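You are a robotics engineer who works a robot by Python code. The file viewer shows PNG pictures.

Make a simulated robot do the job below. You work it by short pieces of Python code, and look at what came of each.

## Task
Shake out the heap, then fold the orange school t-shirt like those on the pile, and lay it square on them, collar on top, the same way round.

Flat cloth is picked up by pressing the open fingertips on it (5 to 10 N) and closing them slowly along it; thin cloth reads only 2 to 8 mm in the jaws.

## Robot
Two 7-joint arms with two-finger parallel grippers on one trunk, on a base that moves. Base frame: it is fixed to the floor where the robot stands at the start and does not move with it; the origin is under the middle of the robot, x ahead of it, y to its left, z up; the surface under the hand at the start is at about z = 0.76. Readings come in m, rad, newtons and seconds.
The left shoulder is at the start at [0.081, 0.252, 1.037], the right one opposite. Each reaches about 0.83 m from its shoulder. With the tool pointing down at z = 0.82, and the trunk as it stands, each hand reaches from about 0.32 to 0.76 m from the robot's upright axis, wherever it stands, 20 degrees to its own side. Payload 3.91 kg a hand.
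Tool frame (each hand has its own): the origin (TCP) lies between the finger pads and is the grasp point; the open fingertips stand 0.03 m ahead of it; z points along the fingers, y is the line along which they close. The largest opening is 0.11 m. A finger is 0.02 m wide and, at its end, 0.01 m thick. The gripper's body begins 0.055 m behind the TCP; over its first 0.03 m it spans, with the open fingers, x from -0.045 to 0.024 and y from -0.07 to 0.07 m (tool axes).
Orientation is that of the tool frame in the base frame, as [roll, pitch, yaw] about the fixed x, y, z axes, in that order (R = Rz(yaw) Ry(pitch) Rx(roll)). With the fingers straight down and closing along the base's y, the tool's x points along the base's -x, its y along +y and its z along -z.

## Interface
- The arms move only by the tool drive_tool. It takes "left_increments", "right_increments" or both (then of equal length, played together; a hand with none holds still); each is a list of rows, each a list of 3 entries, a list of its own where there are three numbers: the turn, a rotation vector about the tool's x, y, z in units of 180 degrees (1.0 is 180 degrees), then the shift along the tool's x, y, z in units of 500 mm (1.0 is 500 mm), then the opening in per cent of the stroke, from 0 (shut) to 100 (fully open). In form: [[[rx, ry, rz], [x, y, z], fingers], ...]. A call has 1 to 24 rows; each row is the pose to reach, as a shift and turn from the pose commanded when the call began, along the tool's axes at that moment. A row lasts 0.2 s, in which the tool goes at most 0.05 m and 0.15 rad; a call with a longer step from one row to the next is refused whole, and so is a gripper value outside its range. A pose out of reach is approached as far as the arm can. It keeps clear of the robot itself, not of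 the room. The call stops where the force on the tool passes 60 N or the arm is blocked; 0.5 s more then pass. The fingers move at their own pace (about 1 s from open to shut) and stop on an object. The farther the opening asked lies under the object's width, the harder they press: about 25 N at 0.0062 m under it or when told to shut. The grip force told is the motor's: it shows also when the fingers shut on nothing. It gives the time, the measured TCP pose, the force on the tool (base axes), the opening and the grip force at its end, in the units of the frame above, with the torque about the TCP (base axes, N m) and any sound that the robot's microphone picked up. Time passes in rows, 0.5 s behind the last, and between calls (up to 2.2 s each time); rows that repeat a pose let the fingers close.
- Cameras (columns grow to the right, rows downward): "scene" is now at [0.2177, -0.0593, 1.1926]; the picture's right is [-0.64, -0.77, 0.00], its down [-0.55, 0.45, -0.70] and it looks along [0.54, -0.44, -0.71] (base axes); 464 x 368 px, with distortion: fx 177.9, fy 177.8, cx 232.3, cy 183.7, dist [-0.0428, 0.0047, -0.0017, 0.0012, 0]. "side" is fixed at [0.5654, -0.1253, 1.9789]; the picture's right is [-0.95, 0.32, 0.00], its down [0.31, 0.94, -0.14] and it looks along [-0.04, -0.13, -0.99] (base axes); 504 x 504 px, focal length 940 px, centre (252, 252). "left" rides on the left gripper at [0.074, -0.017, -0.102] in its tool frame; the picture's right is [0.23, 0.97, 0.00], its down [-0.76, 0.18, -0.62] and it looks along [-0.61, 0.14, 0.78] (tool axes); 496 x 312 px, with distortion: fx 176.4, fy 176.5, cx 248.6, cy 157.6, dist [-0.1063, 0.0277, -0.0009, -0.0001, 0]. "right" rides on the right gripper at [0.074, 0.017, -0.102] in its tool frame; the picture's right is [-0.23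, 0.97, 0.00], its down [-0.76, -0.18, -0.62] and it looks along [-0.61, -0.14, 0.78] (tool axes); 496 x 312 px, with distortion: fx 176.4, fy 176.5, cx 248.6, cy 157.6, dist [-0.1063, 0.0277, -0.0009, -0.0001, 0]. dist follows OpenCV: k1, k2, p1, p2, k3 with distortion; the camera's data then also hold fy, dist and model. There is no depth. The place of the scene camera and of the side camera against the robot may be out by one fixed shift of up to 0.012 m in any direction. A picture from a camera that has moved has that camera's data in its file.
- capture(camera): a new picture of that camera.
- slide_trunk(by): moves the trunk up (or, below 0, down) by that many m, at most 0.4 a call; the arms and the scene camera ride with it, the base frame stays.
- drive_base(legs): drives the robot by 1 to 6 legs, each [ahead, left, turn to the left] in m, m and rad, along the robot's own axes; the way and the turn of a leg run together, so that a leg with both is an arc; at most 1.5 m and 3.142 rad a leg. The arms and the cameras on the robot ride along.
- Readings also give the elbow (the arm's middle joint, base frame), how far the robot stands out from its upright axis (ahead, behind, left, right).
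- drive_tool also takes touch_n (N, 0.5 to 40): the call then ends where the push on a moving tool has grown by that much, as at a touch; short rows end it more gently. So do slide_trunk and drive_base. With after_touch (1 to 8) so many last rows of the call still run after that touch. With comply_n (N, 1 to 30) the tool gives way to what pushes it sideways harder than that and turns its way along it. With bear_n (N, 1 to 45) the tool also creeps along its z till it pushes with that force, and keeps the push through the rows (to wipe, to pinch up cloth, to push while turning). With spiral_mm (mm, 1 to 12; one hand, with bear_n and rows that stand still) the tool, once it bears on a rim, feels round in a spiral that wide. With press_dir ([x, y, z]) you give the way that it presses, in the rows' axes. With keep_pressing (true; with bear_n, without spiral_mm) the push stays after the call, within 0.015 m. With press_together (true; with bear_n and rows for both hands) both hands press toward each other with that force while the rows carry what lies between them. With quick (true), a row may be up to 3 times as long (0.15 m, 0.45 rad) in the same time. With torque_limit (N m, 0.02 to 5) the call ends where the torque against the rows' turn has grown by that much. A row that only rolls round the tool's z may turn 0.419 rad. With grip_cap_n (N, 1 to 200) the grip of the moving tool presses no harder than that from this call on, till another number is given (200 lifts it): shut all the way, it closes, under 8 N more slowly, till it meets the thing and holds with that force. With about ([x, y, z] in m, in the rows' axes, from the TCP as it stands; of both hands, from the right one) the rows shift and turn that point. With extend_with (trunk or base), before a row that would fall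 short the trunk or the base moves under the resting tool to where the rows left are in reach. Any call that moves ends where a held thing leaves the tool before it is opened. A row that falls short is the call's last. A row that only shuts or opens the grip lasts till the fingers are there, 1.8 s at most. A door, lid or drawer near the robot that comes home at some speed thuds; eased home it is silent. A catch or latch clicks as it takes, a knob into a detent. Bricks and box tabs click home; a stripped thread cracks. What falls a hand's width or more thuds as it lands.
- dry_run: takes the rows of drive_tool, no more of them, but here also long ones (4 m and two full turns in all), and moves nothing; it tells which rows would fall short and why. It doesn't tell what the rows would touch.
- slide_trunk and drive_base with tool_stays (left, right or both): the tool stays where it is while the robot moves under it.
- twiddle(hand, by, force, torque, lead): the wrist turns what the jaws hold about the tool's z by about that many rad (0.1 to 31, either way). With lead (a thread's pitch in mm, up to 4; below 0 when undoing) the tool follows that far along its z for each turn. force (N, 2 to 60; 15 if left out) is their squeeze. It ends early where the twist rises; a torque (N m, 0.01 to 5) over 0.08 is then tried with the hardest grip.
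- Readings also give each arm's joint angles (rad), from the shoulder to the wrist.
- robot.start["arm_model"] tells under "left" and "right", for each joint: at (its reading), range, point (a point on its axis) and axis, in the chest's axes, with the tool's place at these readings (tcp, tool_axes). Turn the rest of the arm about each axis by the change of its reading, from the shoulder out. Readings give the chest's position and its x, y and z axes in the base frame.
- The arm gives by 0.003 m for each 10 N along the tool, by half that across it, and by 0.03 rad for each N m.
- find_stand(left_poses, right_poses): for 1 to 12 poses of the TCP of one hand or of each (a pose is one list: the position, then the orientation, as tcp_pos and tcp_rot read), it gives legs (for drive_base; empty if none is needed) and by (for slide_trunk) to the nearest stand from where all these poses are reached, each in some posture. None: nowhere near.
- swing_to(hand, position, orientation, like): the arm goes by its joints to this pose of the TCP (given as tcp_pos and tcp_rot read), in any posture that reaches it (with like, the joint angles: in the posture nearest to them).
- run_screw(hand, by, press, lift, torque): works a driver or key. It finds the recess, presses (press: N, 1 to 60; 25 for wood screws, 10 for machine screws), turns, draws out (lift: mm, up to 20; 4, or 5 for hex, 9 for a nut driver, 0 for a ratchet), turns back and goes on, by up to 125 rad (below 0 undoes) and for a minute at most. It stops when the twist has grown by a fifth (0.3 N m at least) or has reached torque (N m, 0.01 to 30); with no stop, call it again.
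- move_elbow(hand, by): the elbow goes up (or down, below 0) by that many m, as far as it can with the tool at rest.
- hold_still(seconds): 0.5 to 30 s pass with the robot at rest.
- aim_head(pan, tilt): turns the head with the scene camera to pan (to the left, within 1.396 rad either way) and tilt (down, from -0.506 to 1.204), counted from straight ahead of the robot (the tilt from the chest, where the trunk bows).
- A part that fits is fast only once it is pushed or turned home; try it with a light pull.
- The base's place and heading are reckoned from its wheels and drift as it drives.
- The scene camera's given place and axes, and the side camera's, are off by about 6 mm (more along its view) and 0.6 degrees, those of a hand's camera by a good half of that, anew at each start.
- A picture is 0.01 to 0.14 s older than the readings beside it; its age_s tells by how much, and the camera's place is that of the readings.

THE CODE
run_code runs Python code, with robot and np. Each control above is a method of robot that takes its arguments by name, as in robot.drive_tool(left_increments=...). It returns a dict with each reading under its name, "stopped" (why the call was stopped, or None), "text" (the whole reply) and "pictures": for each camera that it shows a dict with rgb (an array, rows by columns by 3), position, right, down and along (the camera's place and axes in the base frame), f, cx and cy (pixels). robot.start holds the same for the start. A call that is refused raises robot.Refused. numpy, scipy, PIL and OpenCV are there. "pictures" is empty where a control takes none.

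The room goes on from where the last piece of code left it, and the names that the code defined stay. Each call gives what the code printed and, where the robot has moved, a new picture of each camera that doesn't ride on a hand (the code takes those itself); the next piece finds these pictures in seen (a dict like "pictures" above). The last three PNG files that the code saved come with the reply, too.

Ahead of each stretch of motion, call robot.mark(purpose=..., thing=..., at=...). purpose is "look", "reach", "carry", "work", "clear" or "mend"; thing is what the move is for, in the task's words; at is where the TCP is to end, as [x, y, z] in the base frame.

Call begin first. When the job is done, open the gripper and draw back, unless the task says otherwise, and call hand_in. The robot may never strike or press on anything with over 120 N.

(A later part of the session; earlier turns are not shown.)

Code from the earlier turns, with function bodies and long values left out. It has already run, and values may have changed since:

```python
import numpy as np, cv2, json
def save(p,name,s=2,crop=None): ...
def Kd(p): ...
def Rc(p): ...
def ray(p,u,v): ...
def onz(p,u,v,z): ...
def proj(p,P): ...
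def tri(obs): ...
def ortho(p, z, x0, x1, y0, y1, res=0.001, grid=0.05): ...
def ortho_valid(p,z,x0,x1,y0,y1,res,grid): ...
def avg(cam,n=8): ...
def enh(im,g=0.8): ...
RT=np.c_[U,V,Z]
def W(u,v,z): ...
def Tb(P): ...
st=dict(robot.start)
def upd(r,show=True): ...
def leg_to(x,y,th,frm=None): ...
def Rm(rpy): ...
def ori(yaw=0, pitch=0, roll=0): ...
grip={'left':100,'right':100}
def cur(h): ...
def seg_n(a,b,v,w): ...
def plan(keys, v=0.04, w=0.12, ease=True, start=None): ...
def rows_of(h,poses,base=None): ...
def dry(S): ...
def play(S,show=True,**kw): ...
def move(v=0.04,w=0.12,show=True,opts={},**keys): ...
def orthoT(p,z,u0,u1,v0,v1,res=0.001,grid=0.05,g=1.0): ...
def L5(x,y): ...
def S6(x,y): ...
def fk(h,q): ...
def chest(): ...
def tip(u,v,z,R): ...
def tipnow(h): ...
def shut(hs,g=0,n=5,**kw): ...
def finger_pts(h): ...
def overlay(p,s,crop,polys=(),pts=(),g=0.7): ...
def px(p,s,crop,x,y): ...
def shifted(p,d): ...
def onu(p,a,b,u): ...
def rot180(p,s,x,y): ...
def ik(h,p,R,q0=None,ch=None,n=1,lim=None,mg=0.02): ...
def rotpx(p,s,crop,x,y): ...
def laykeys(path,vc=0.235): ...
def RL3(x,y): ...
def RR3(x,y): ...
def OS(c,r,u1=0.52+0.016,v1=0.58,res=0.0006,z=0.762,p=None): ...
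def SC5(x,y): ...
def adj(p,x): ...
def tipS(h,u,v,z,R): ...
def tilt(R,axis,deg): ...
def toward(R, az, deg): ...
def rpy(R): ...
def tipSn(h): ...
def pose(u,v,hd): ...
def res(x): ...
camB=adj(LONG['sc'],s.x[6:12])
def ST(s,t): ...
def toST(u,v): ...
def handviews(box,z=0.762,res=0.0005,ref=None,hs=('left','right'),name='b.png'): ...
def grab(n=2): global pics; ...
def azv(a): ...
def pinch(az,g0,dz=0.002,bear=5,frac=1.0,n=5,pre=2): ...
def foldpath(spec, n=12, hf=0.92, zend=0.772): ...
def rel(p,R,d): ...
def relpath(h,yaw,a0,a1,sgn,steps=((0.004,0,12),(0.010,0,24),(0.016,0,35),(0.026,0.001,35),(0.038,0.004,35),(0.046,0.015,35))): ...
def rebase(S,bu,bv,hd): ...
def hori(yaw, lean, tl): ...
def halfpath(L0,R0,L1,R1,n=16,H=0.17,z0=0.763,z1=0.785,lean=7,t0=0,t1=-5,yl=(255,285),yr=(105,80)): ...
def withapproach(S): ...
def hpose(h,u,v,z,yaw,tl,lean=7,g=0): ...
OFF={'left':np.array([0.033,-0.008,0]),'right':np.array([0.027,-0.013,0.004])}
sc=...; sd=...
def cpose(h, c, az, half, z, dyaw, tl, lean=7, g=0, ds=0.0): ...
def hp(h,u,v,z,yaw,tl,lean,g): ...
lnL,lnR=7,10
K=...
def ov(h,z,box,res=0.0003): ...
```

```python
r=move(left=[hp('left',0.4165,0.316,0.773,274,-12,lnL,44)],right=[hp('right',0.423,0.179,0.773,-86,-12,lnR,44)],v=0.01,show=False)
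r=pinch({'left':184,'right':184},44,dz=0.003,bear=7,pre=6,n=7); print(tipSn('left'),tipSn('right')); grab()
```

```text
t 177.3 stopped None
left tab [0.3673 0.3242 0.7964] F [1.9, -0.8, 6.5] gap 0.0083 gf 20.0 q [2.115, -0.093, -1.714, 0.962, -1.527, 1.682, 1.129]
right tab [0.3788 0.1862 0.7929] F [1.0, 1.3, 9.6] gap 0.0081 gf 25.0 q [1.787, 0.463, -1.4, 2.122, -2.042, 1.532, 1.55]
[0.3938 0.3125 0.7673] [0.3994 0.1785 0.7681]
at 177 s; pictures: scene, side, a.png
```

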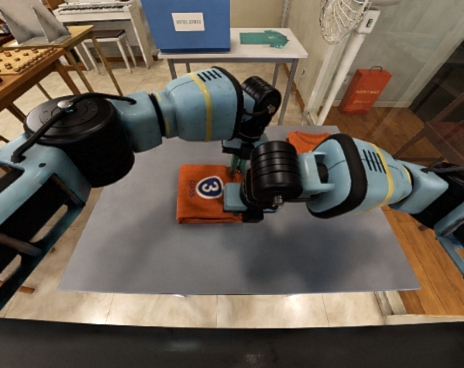

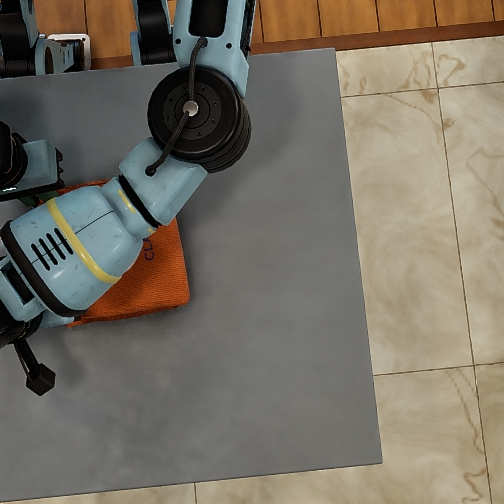

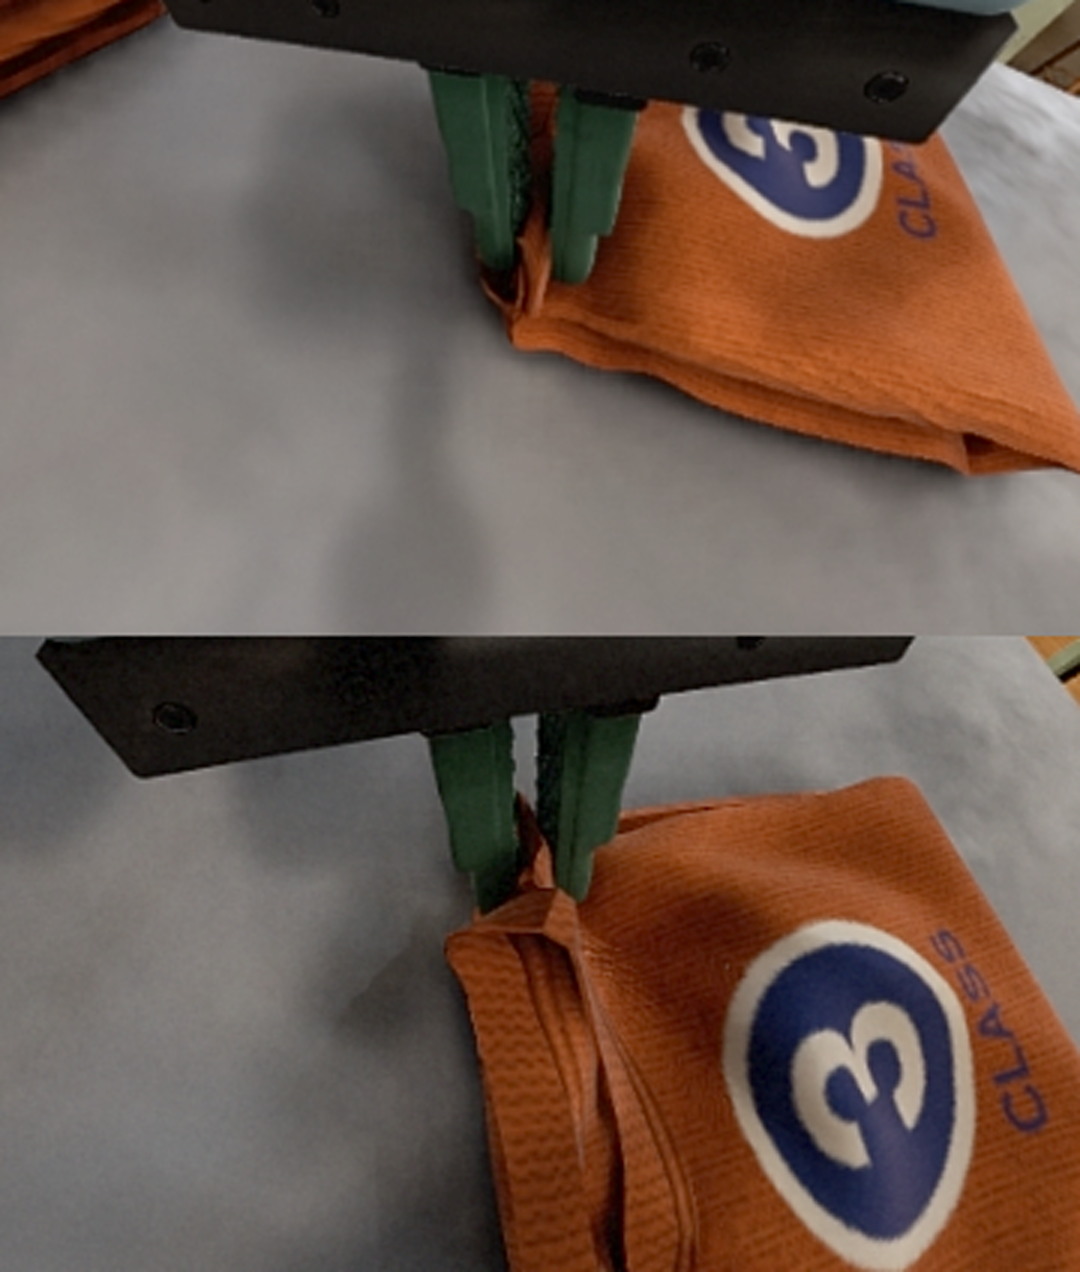

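```python
a=tipSn('left'); b=tipSn('right'); C0=(a[:2]+b[:2])/2; HALF=np.linalg.norm(a[:2]-b[:2])/2; AZ0=np.degrees(np.arctan2(a[1]-b[1],a[0]-b[0]))-90; print(C0,HALF,AZ0)
robot.mark(purpose='carry',thing='folded t-shirt onto the pile',at=list(W(0.55,0.43,0.84)))
S=plan({'left':[cpose('left',C0+[-0.008,0],AZ0,HALF,0.82,274-AZ0,-10,lnL)],'right':[cpose('right',C0+[-0.008,0],AZ0,HALF,0.82,274-AZ0,-10,lnR)]},v=0.015)
r=play(S); grab(2); sc=avg('scene',2); save(enh(sc['rgb'],0.75),'c.png',6,(150,130,330,250))
```

```text
[0.3966 0.2455] 0.06705587187667411 2.3992181646208905
t 178.8 stopped None
left tab [0.3568 0.3252 0.8461] F [0.3, -0.6, -0.3] gap 0.007 gf 16.8 q [2.187, -0.023, -1.649, 1.045, -1.471, 1.73, 1.147]
right tab [0.3695 0.1864 0.8414] F [-0.1, 0.7, -0.1] gap 0.0079 gf 24.1 q [1.88, 0.394, -1.333, 2.1, -1.909, 1.649, 1.573]
at 179 s; pictures: scene, side, a.png, c.png
```

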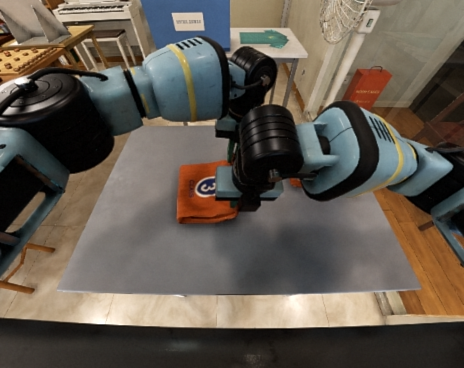

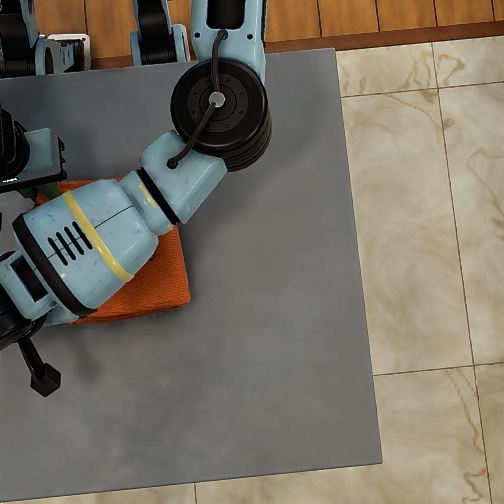

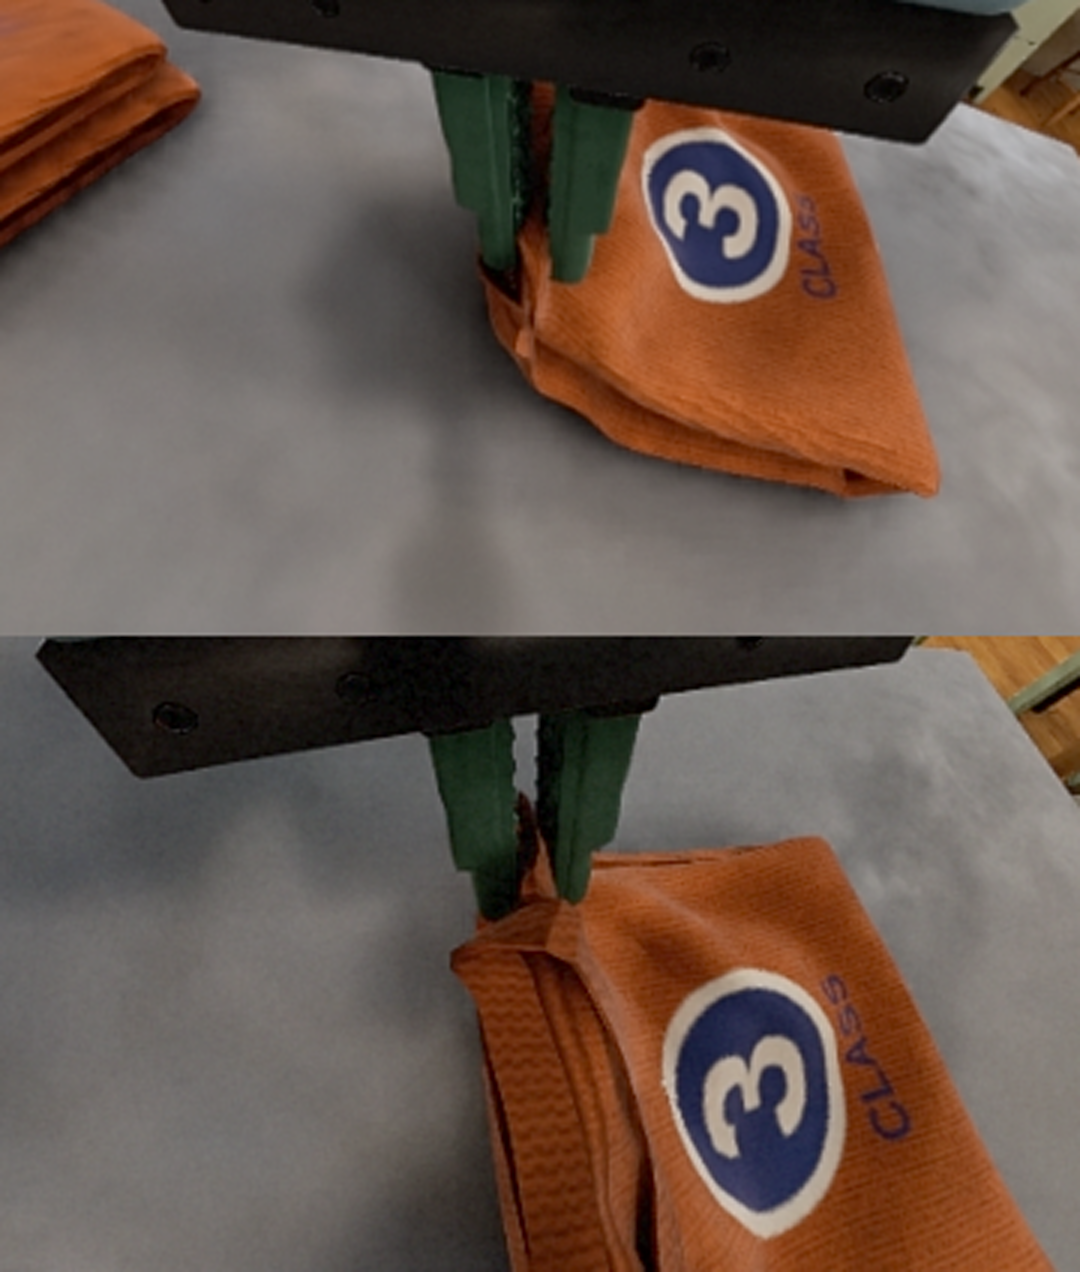

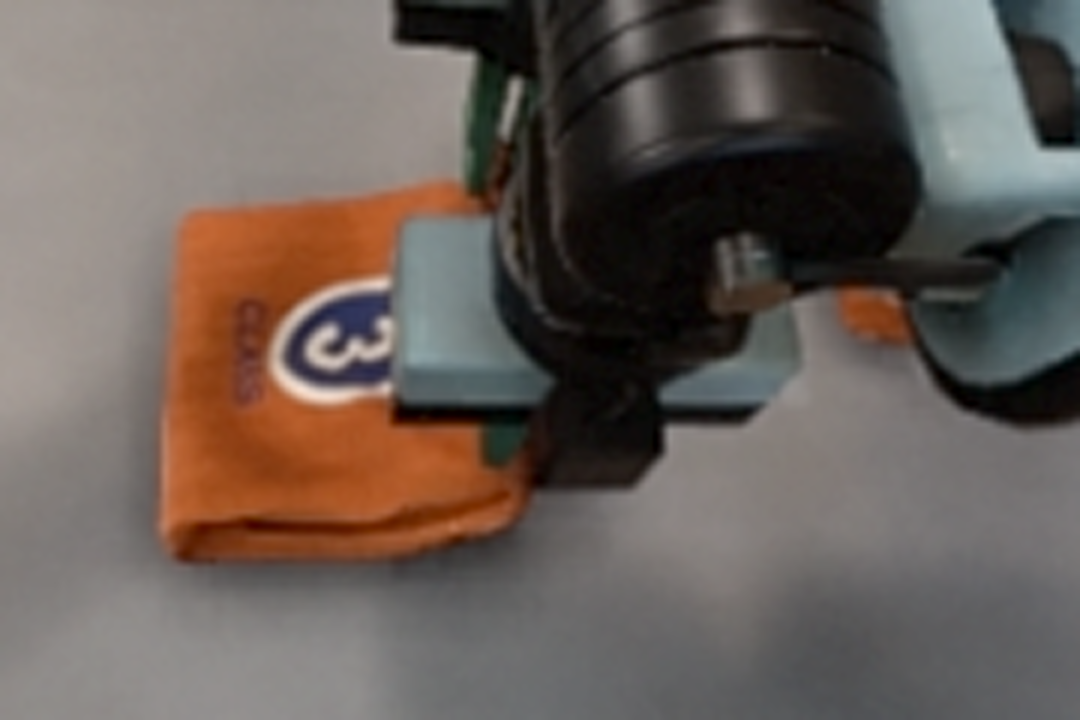

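```python
print([Tb(onz(*px(camB,3,(0,0),*xy),0.0)) for xy in ((1195,908),(1210,968))])
dy=274-AZ0
def both(c,az,z,tl,g=0,ds=0.0,half=None):
    hf=half or HALF
    return cpose('left',c,az,hf,z,dy,tl,lnL,g,ds),cpose('right',c,az,hf,z,dy,tl,lnR,g,ds)
def keys(L):
    K={'left':[],'right':[]}
    for a in L:
        x,y=both(*a); K['left'].append(x); K['right'].append(y)
    return K
S=plan(keys([((0.365,0.245),AZ0,0.87,-7),((0.335,0.24),8,0.925,-3),((0.325,0.23),25,0.955,0),((0.335,0.20),55,0.96,0),((0.345,0.175),85.7,0.96,0)]),v=0.025,w=0.10)
t=dry(S); print(len(S['left']),t)
if 'short' not in t:
    r=play(S); grab(2); sc=avg('scene',2); save(enh(sc['rgb'],0.75),'c.png',4,(110,100,400,310)); print(r['stands out'])
```

```text
[array([ 1.2254, -0.0746,  0.    ]), array([ 1.2109, -0.1697,  0.    ])]
20 every row is in reach
t 183.3 stopped None
left tab [0.2415 0.1883 0.9891] F [0.6, -0.1, 0.0] gap 0.0068 gf 16.1 q [2.473, 0.644, -1.497, 2.021, -1.199, 1.567, 2.93]
right tab [0.3901 0.1831 0.985 ] F [-0.5, 0.4, 0.0] gap 0.0074 gf 23.2 q [2.217, 0.426, -1.218, 1.972, -1.381, 1.714, 0.07]
[0.49, 0.32, 0.49, 0.43]
at 184 s; pictures: scene, side, a.png, c.png
```

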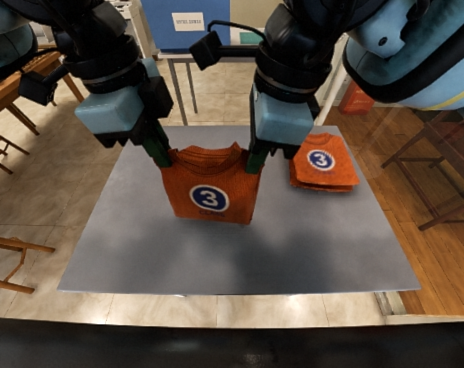

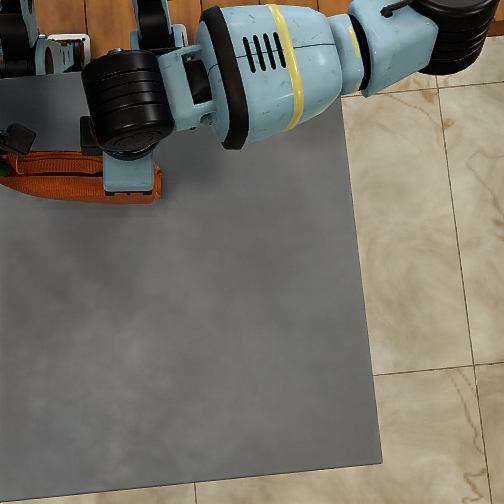

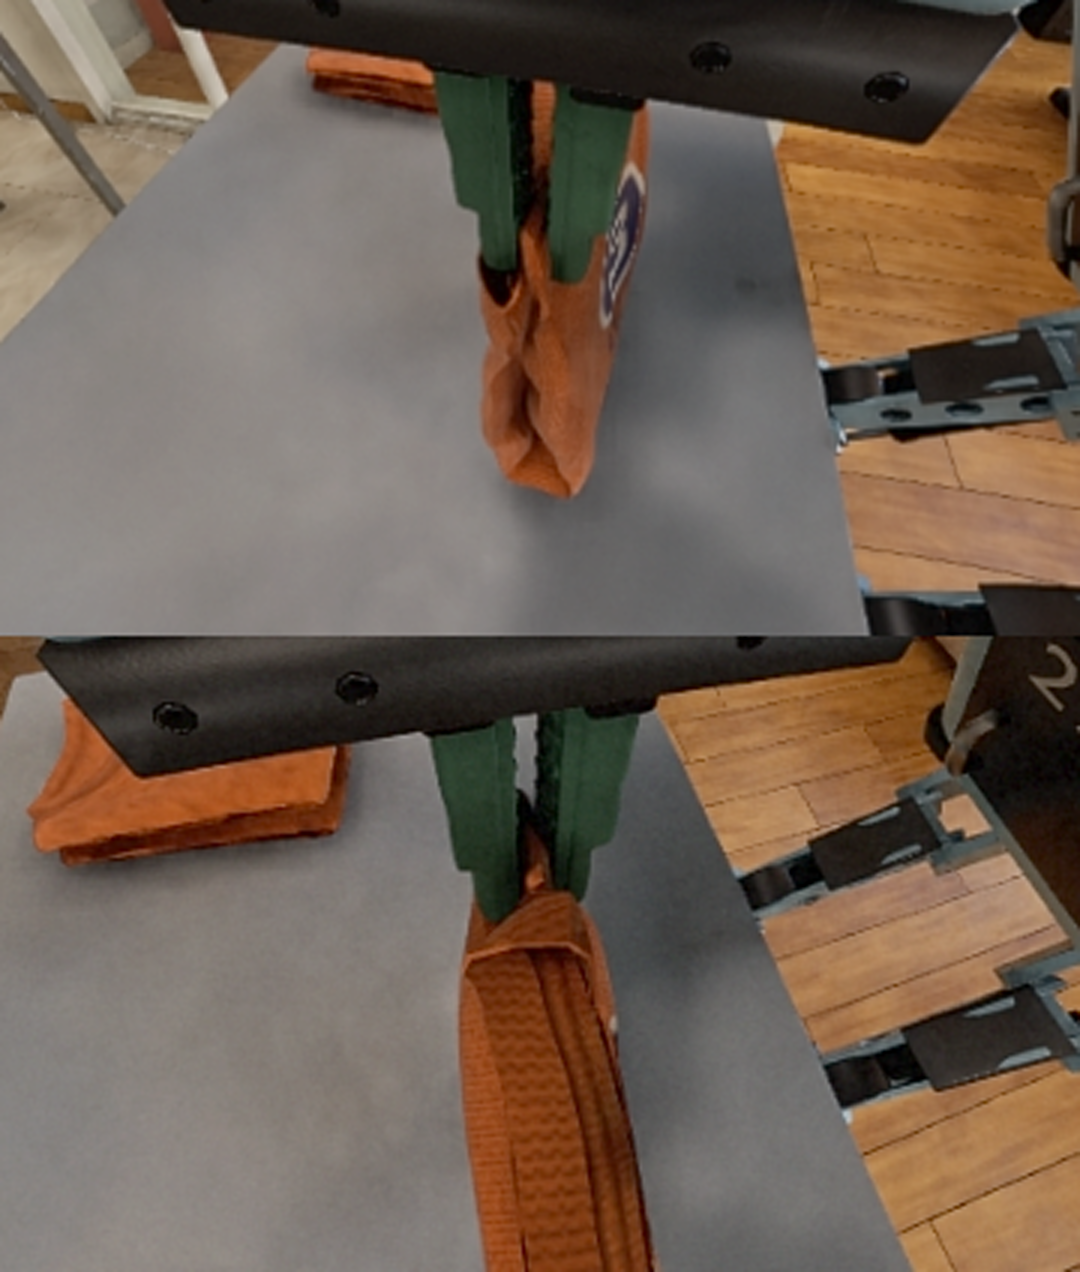

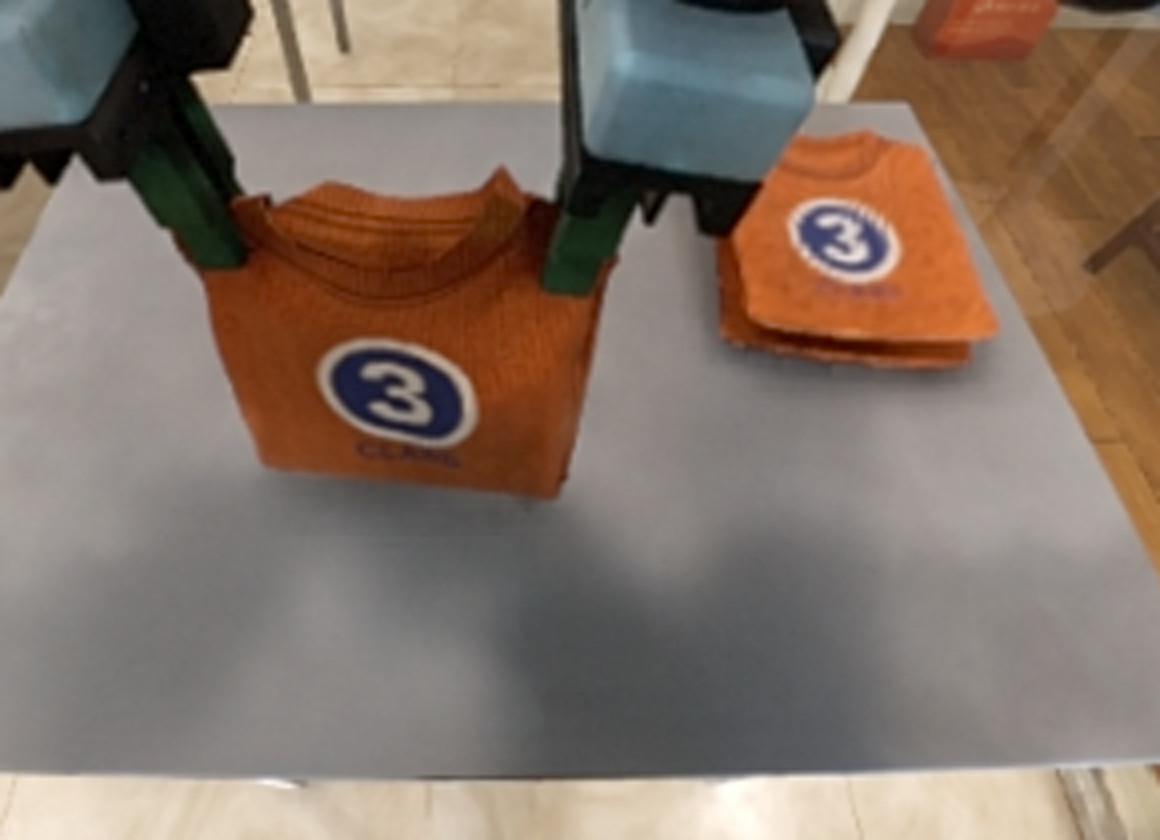

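```python
r=upd(robot.drive_base(legs=[[0.015,-0.28,0.0]])); print(tipSn('left'),tipSn('right'),Tb(list(r['robot x, y, heading'][:2])+[0]),r['stands out'])
grab(4); sc=avg('scene',4); save(enh(sc['rgb'],0.75),'c.png',3)
save(np.vstack([np.hstack([orthoT(shifted(pics[h],RT@OFF[h]),z,0.5,0.82,0.0,0.58,0.001,0.05,0.8) for h in pics]) for z in (0.758,0.795)]),'b.png',1.3)
```

```text
t 192.7 stopped stopped in leg 1: the robot was blocked (the scanner: something stands in the base's way); the commanded pose is now the measured one
left tab [0.4381 0.1974 0.9892] F [0.8, -0.2, -0.3] gap 0.0068 gf 16.9 q [2.473, 0.646, -1.497, 2.019, -1.197, 1.567, 2.929]
right tab [0.5869 0.192  0.9848] F [-0.5, 0.4, -0.1] gap 0.0074 gf 23.1 q [2.217, 0.426, -1.218, 1.972, -1.381, 1.714, 0.072]
[0.475  0.1892 0.9595] [0.6086 0.1793 0.9593] [ 0.5509 -0.2264  0.    ] [0.49, 0.32, 0.49, 0.43]
at 193 s; pictures: scene, side, a.png, c.png, b.png
```

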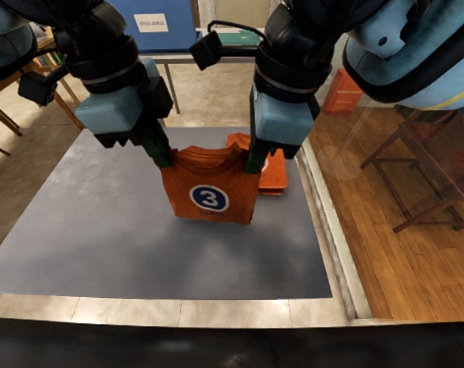

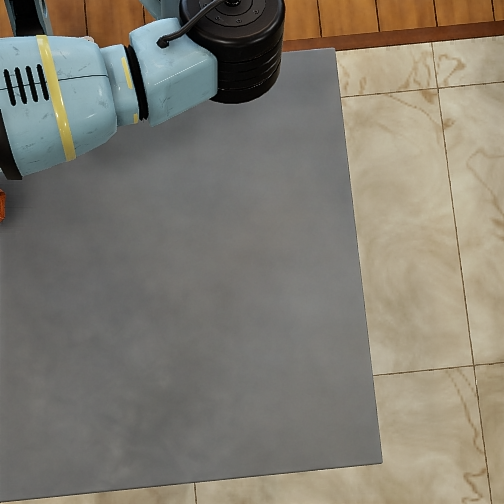

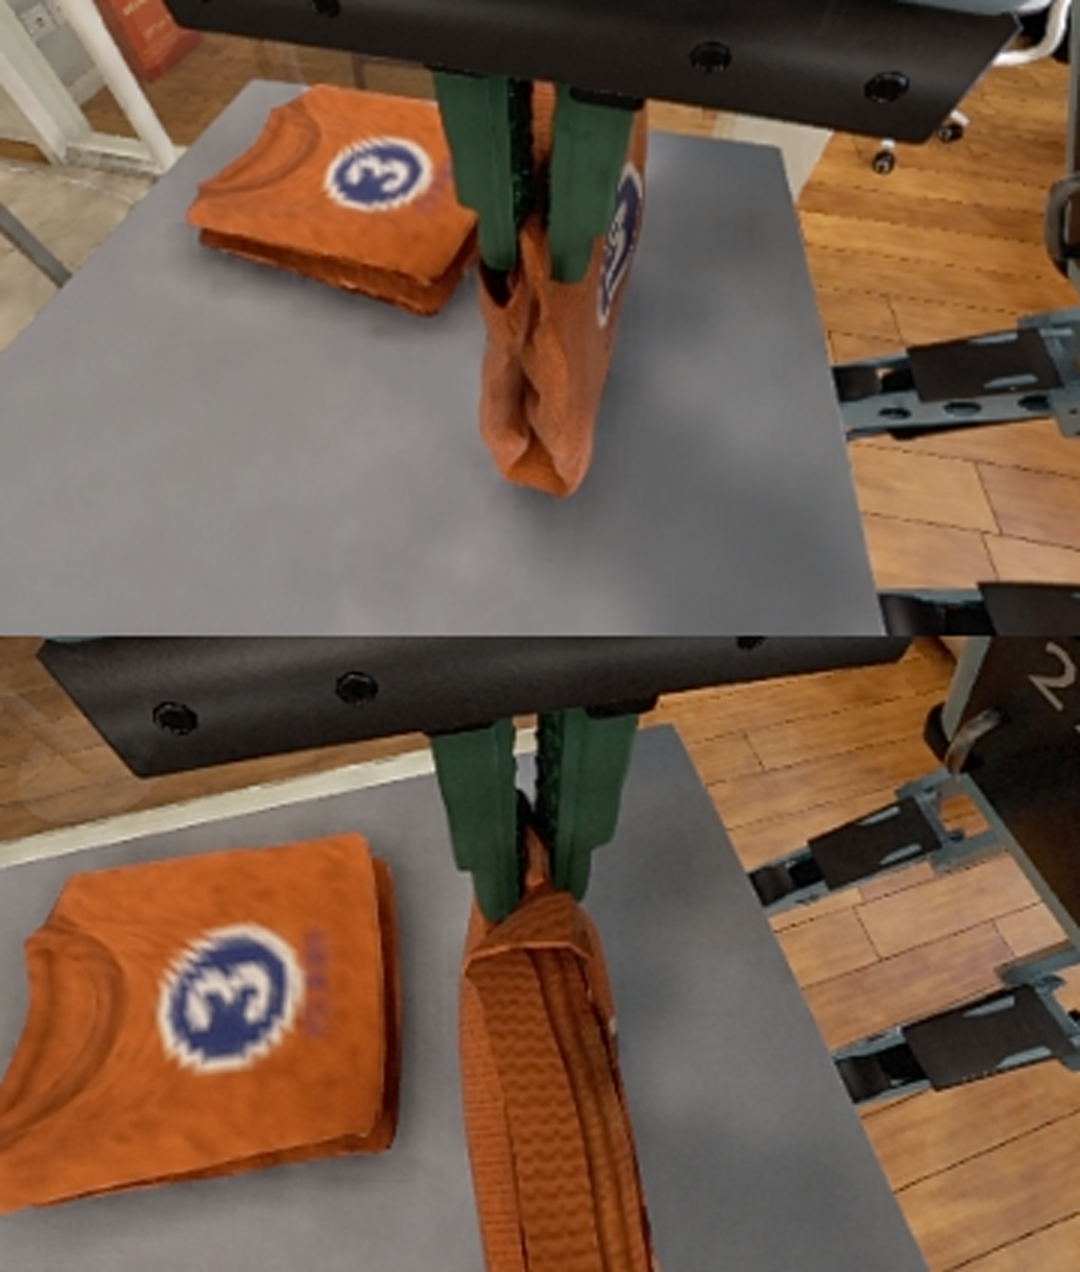

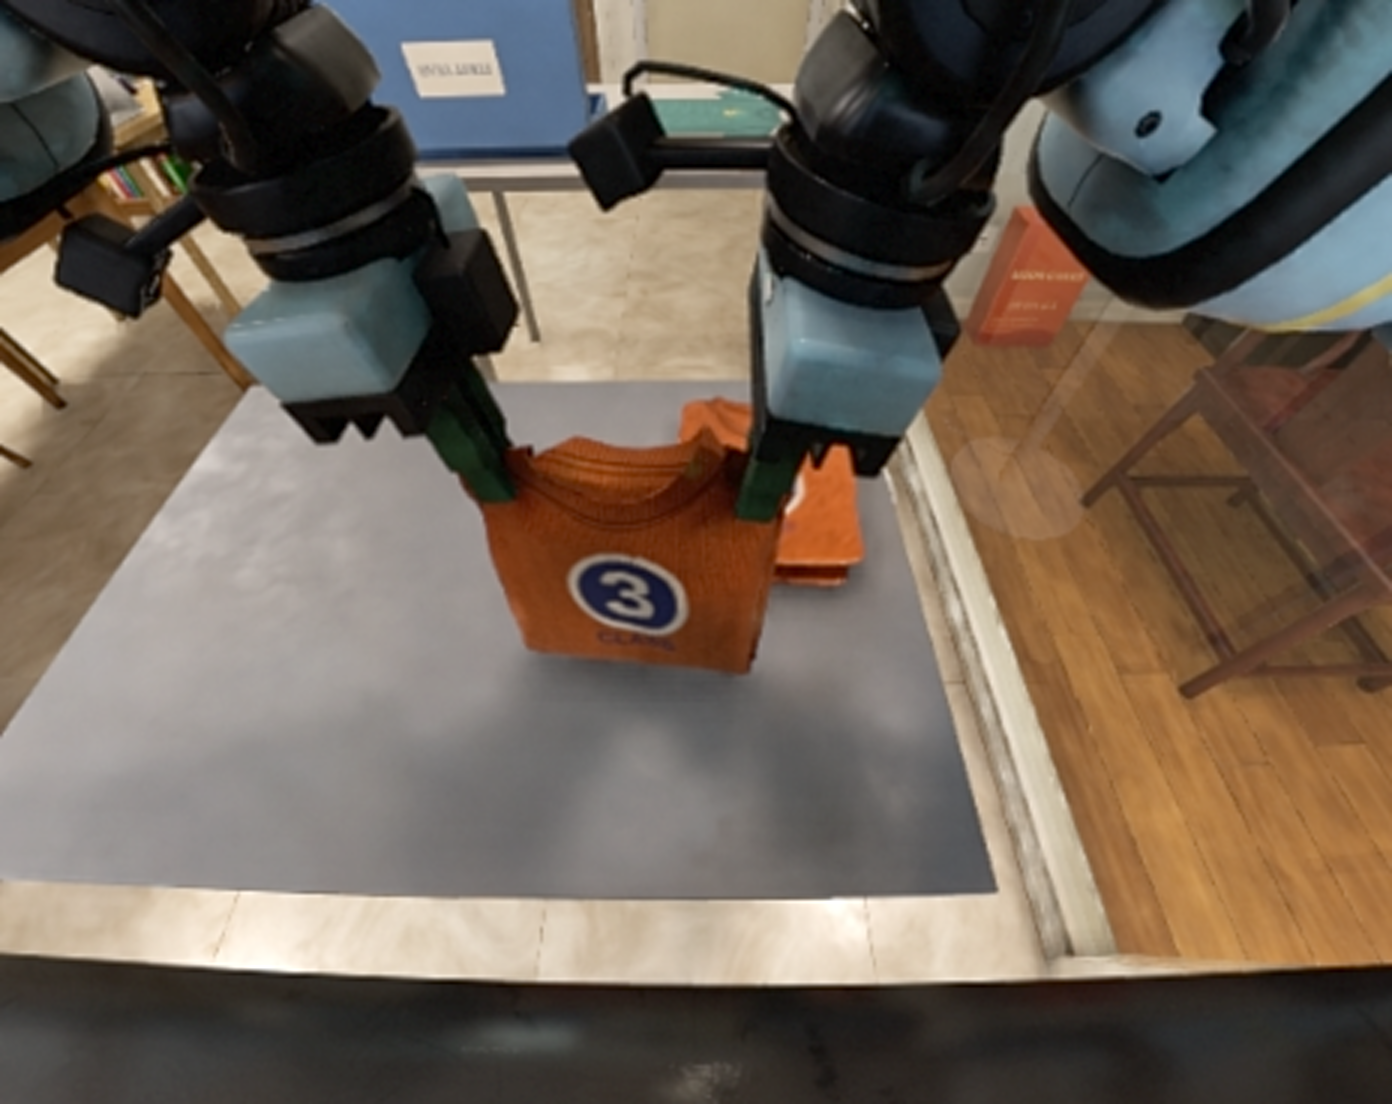

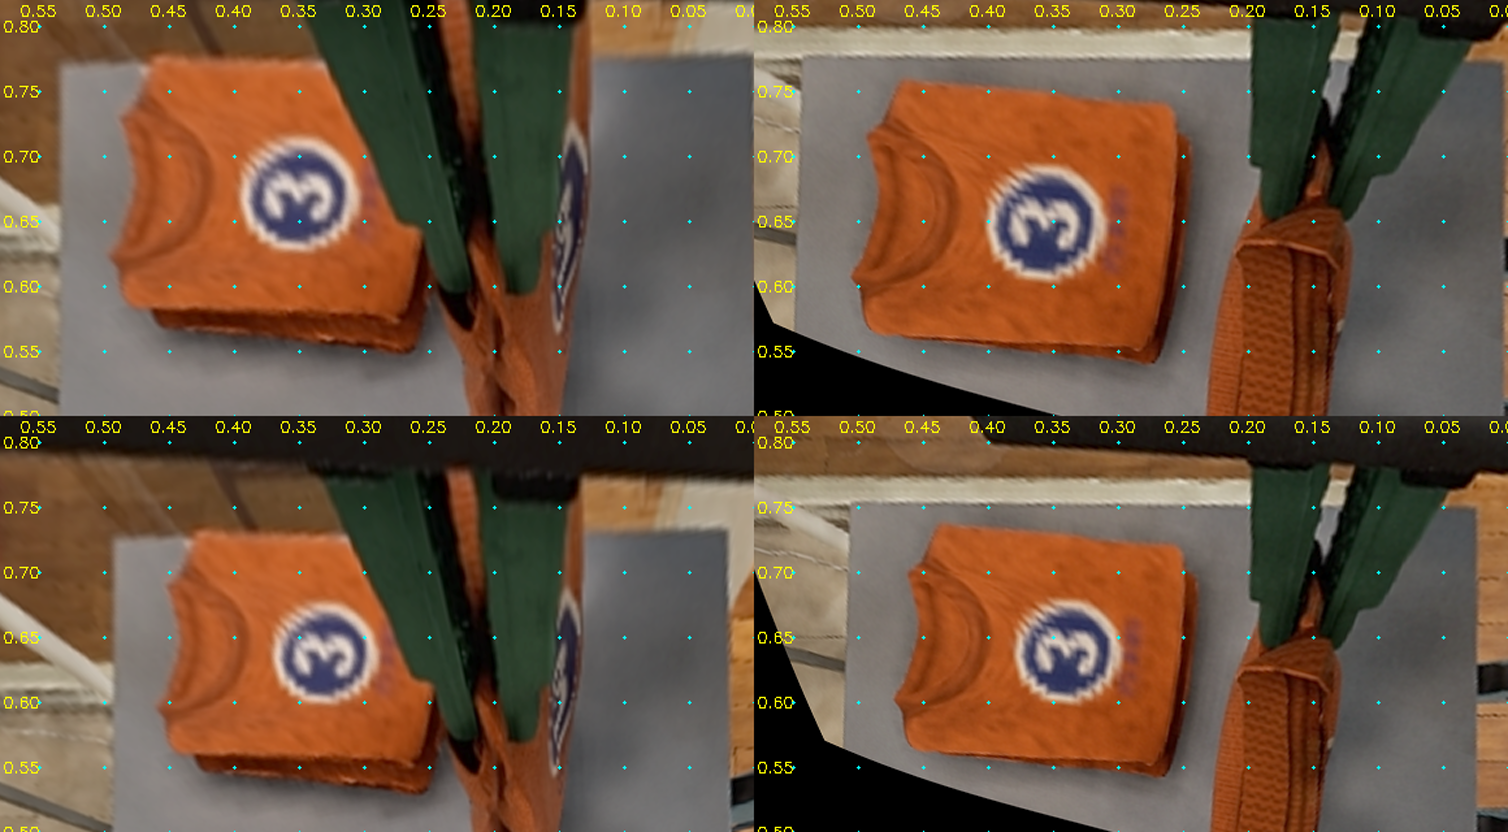

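```python
print(tipSn('left'),tipSn('right'),OFF,grip)
grab(2)
```

```text
[0.475  0.1892 0.9595] [0.6086 0.1793 0.9593] {'left': array([ 0.033, -0.008,  0.   ]), 'right': array([ 0.027, -0.013,  0.004])} {'left': 0, 'right': 0}
at 193 s; pictures: a.png
```

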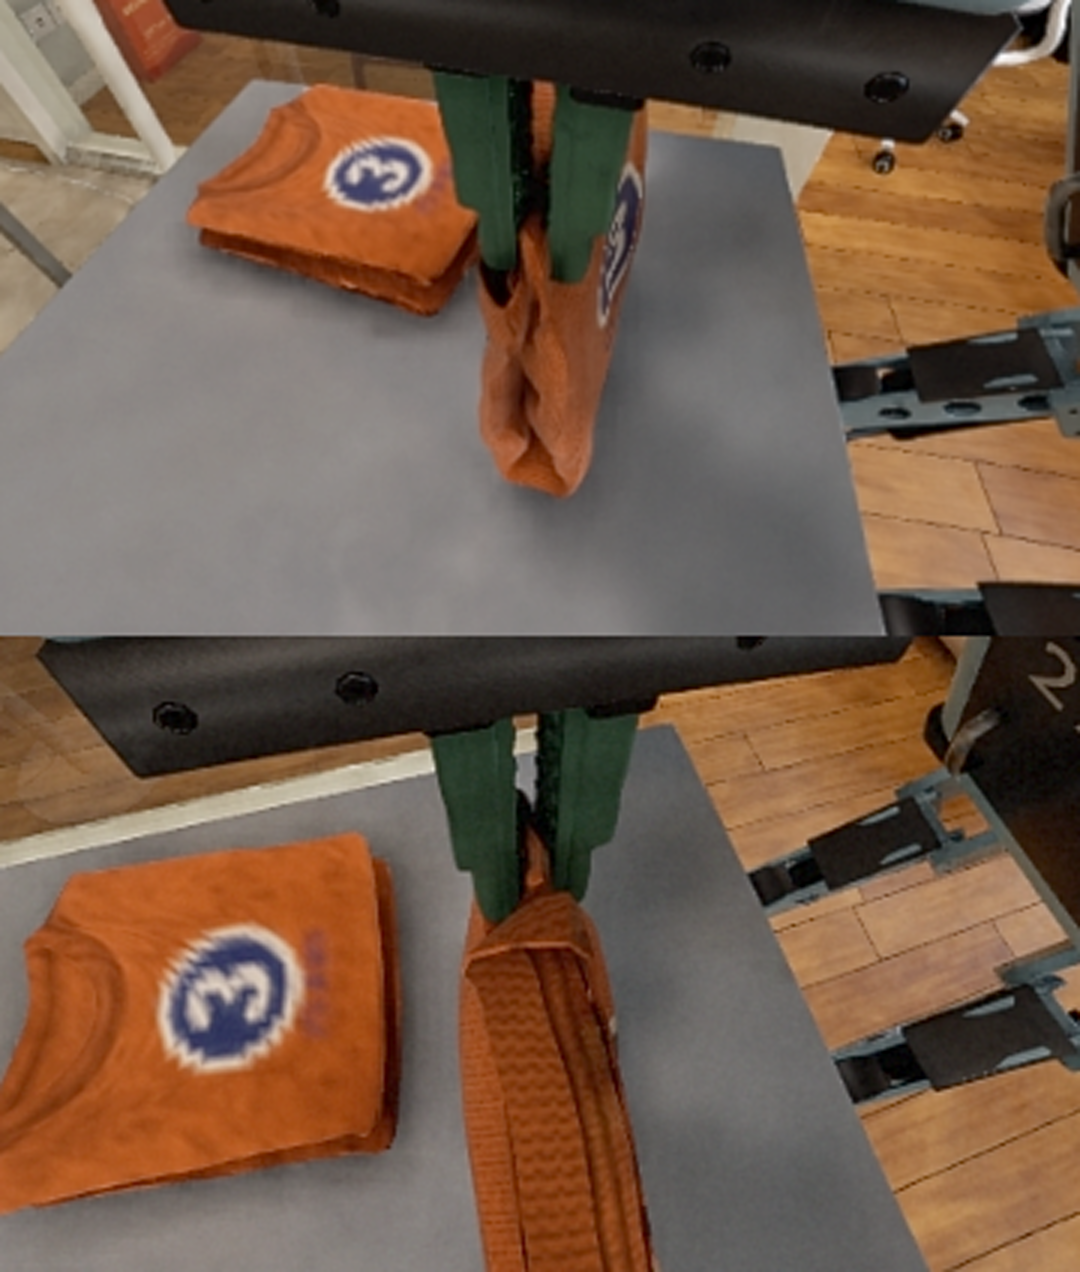

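```python
OFF['left']=np.array([0.033,0.002,0.0])
print(tipSn('left'),tipSn('right'))
ax=np.radians(86.5); e=np.array([np.cos(ax),np.sin(ax)])
C0=np.array([0.646,0.42])
def at(s): return tuple(C0+e*s)
L=[(at(-0.20),85.7,0.985,0),(at(-0.155),85.7,0.985,0),(at(-0.15),85.7,0.955,0),(at(-0.10),85.7,0.925,0),(at(-0.04),85.7,0.87,0),(at(0),85.7,0.815,0),(at(0.05),85.7,0.82,8,35),(at(0.06),85.7,0.88,8,35)]
S=plan(keys(L),0.03,0.1)
print(len(S['left'])); print(dry(S))
print(st['robot x, y, heading'])
```

```text
[0.475  0.1992 0.9595] [0.6086 0.1793 0.9593]
18
left hand would fall short: row 18 (row 18: the arm would meet the robot's body; short by 0.015 m and 0.0 rad; no clear posture reaches the last pose from here; it does with the base 0.1 m ahead and 0.0 to the left; it does with the tool turned by [0.489, -0.157, 0.07] rad about the base axes; with extend_with the robot looks for a place from which the rows are in reach)
[0.8009, -0.8628, 1.349]
at 193 s; pictures: scene, side
```

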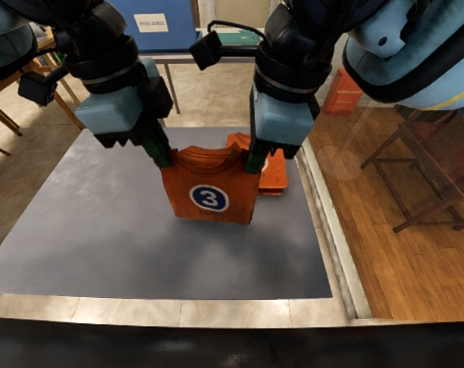

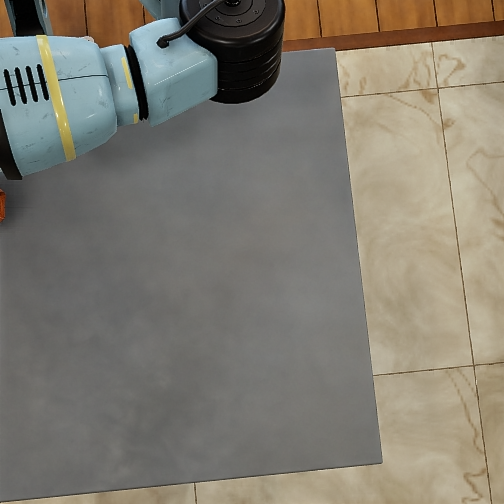

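```python
robot.mark(purpose='carry',thing='folded t-shirt onto the pile',at=[float(x) for x in W(0.637,0.26,1.0)])
L=[((0.60,0.205),84,0.982,0),(at(-0.165),85,0.985,0)]
S=plan(keys(L),0.025,0.1)
t=dry(S); print(t)
if 'short' not in t:
    r=play(S)
    print(tipSn('left'),tipSn('right'))
    grab(3)
    sc=avg('scene',4); save(enh(sc['rgb'],0.8),'b.png',5,(150,110,340,250))
```

```text
every row is in reach
t 194.5 stopped None
left tab [0.5325 0.2591 1.0145] F [0.7, 0.0, -0.1] gap 0.0068 gf 17.3 q [2.485, 0.304, -1.503, 1.593, -1.208, 1.611, 2.838]
right tab [0.6815 0.262  1.0106] F [-0.5, 0.3, -0.3] gap 0.0074 gf 22.8 q [2.265, 0.63, -1.225, 1.806, -1.335, 1.775, -0.262]
[0.5691 0.2607 0.9847] [0.7033 0.2495 0.9851]
at 195 s; pictures: scene, side, a.png, b.png
```

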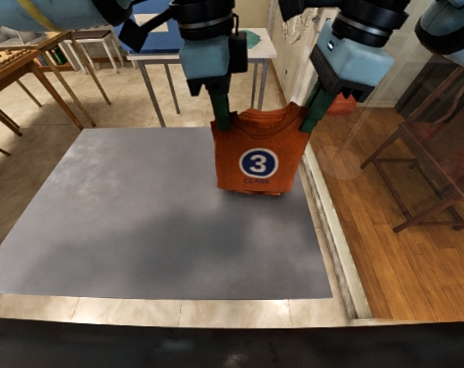

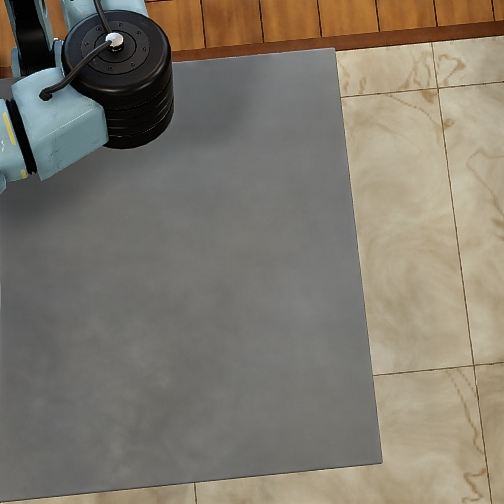

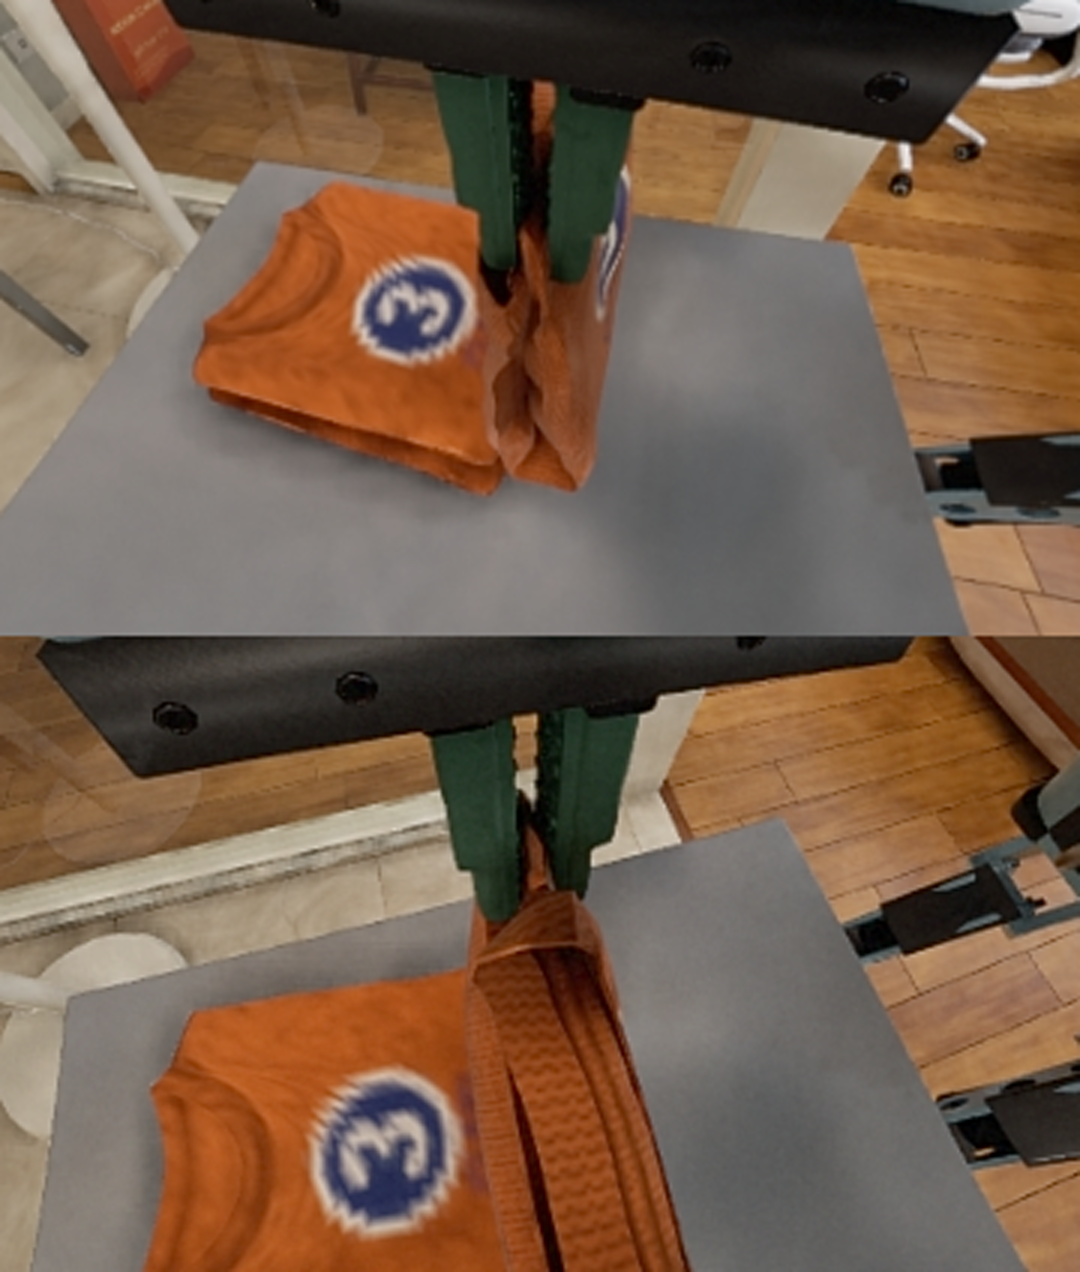

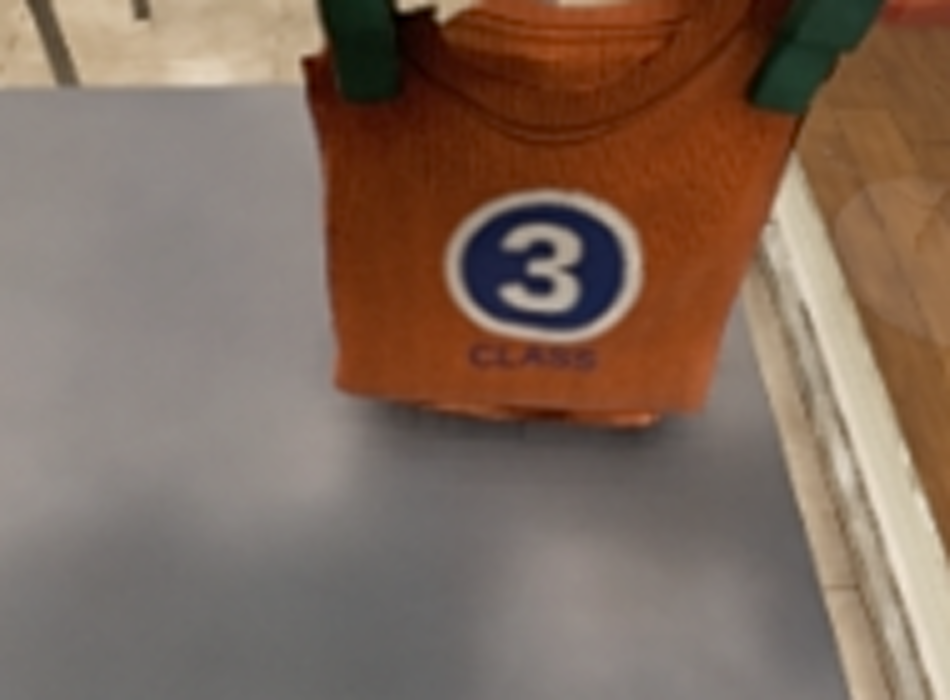

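```python
box=(0.50,0.80,0.20,0.52)
a=ov('left',0.795,box,0.0004); b=ov('right',0.795,box,0.0004)
save(np.hstack([a,b]),'a.png',1)
save(enh(pics['left']['rgb'],0.8),'b.png',3)
save(enh(pics['right']['rgb'],0.8),'c.png',3)
```

```text
at 195 s; pictures: a.png, b.png, c.png
```

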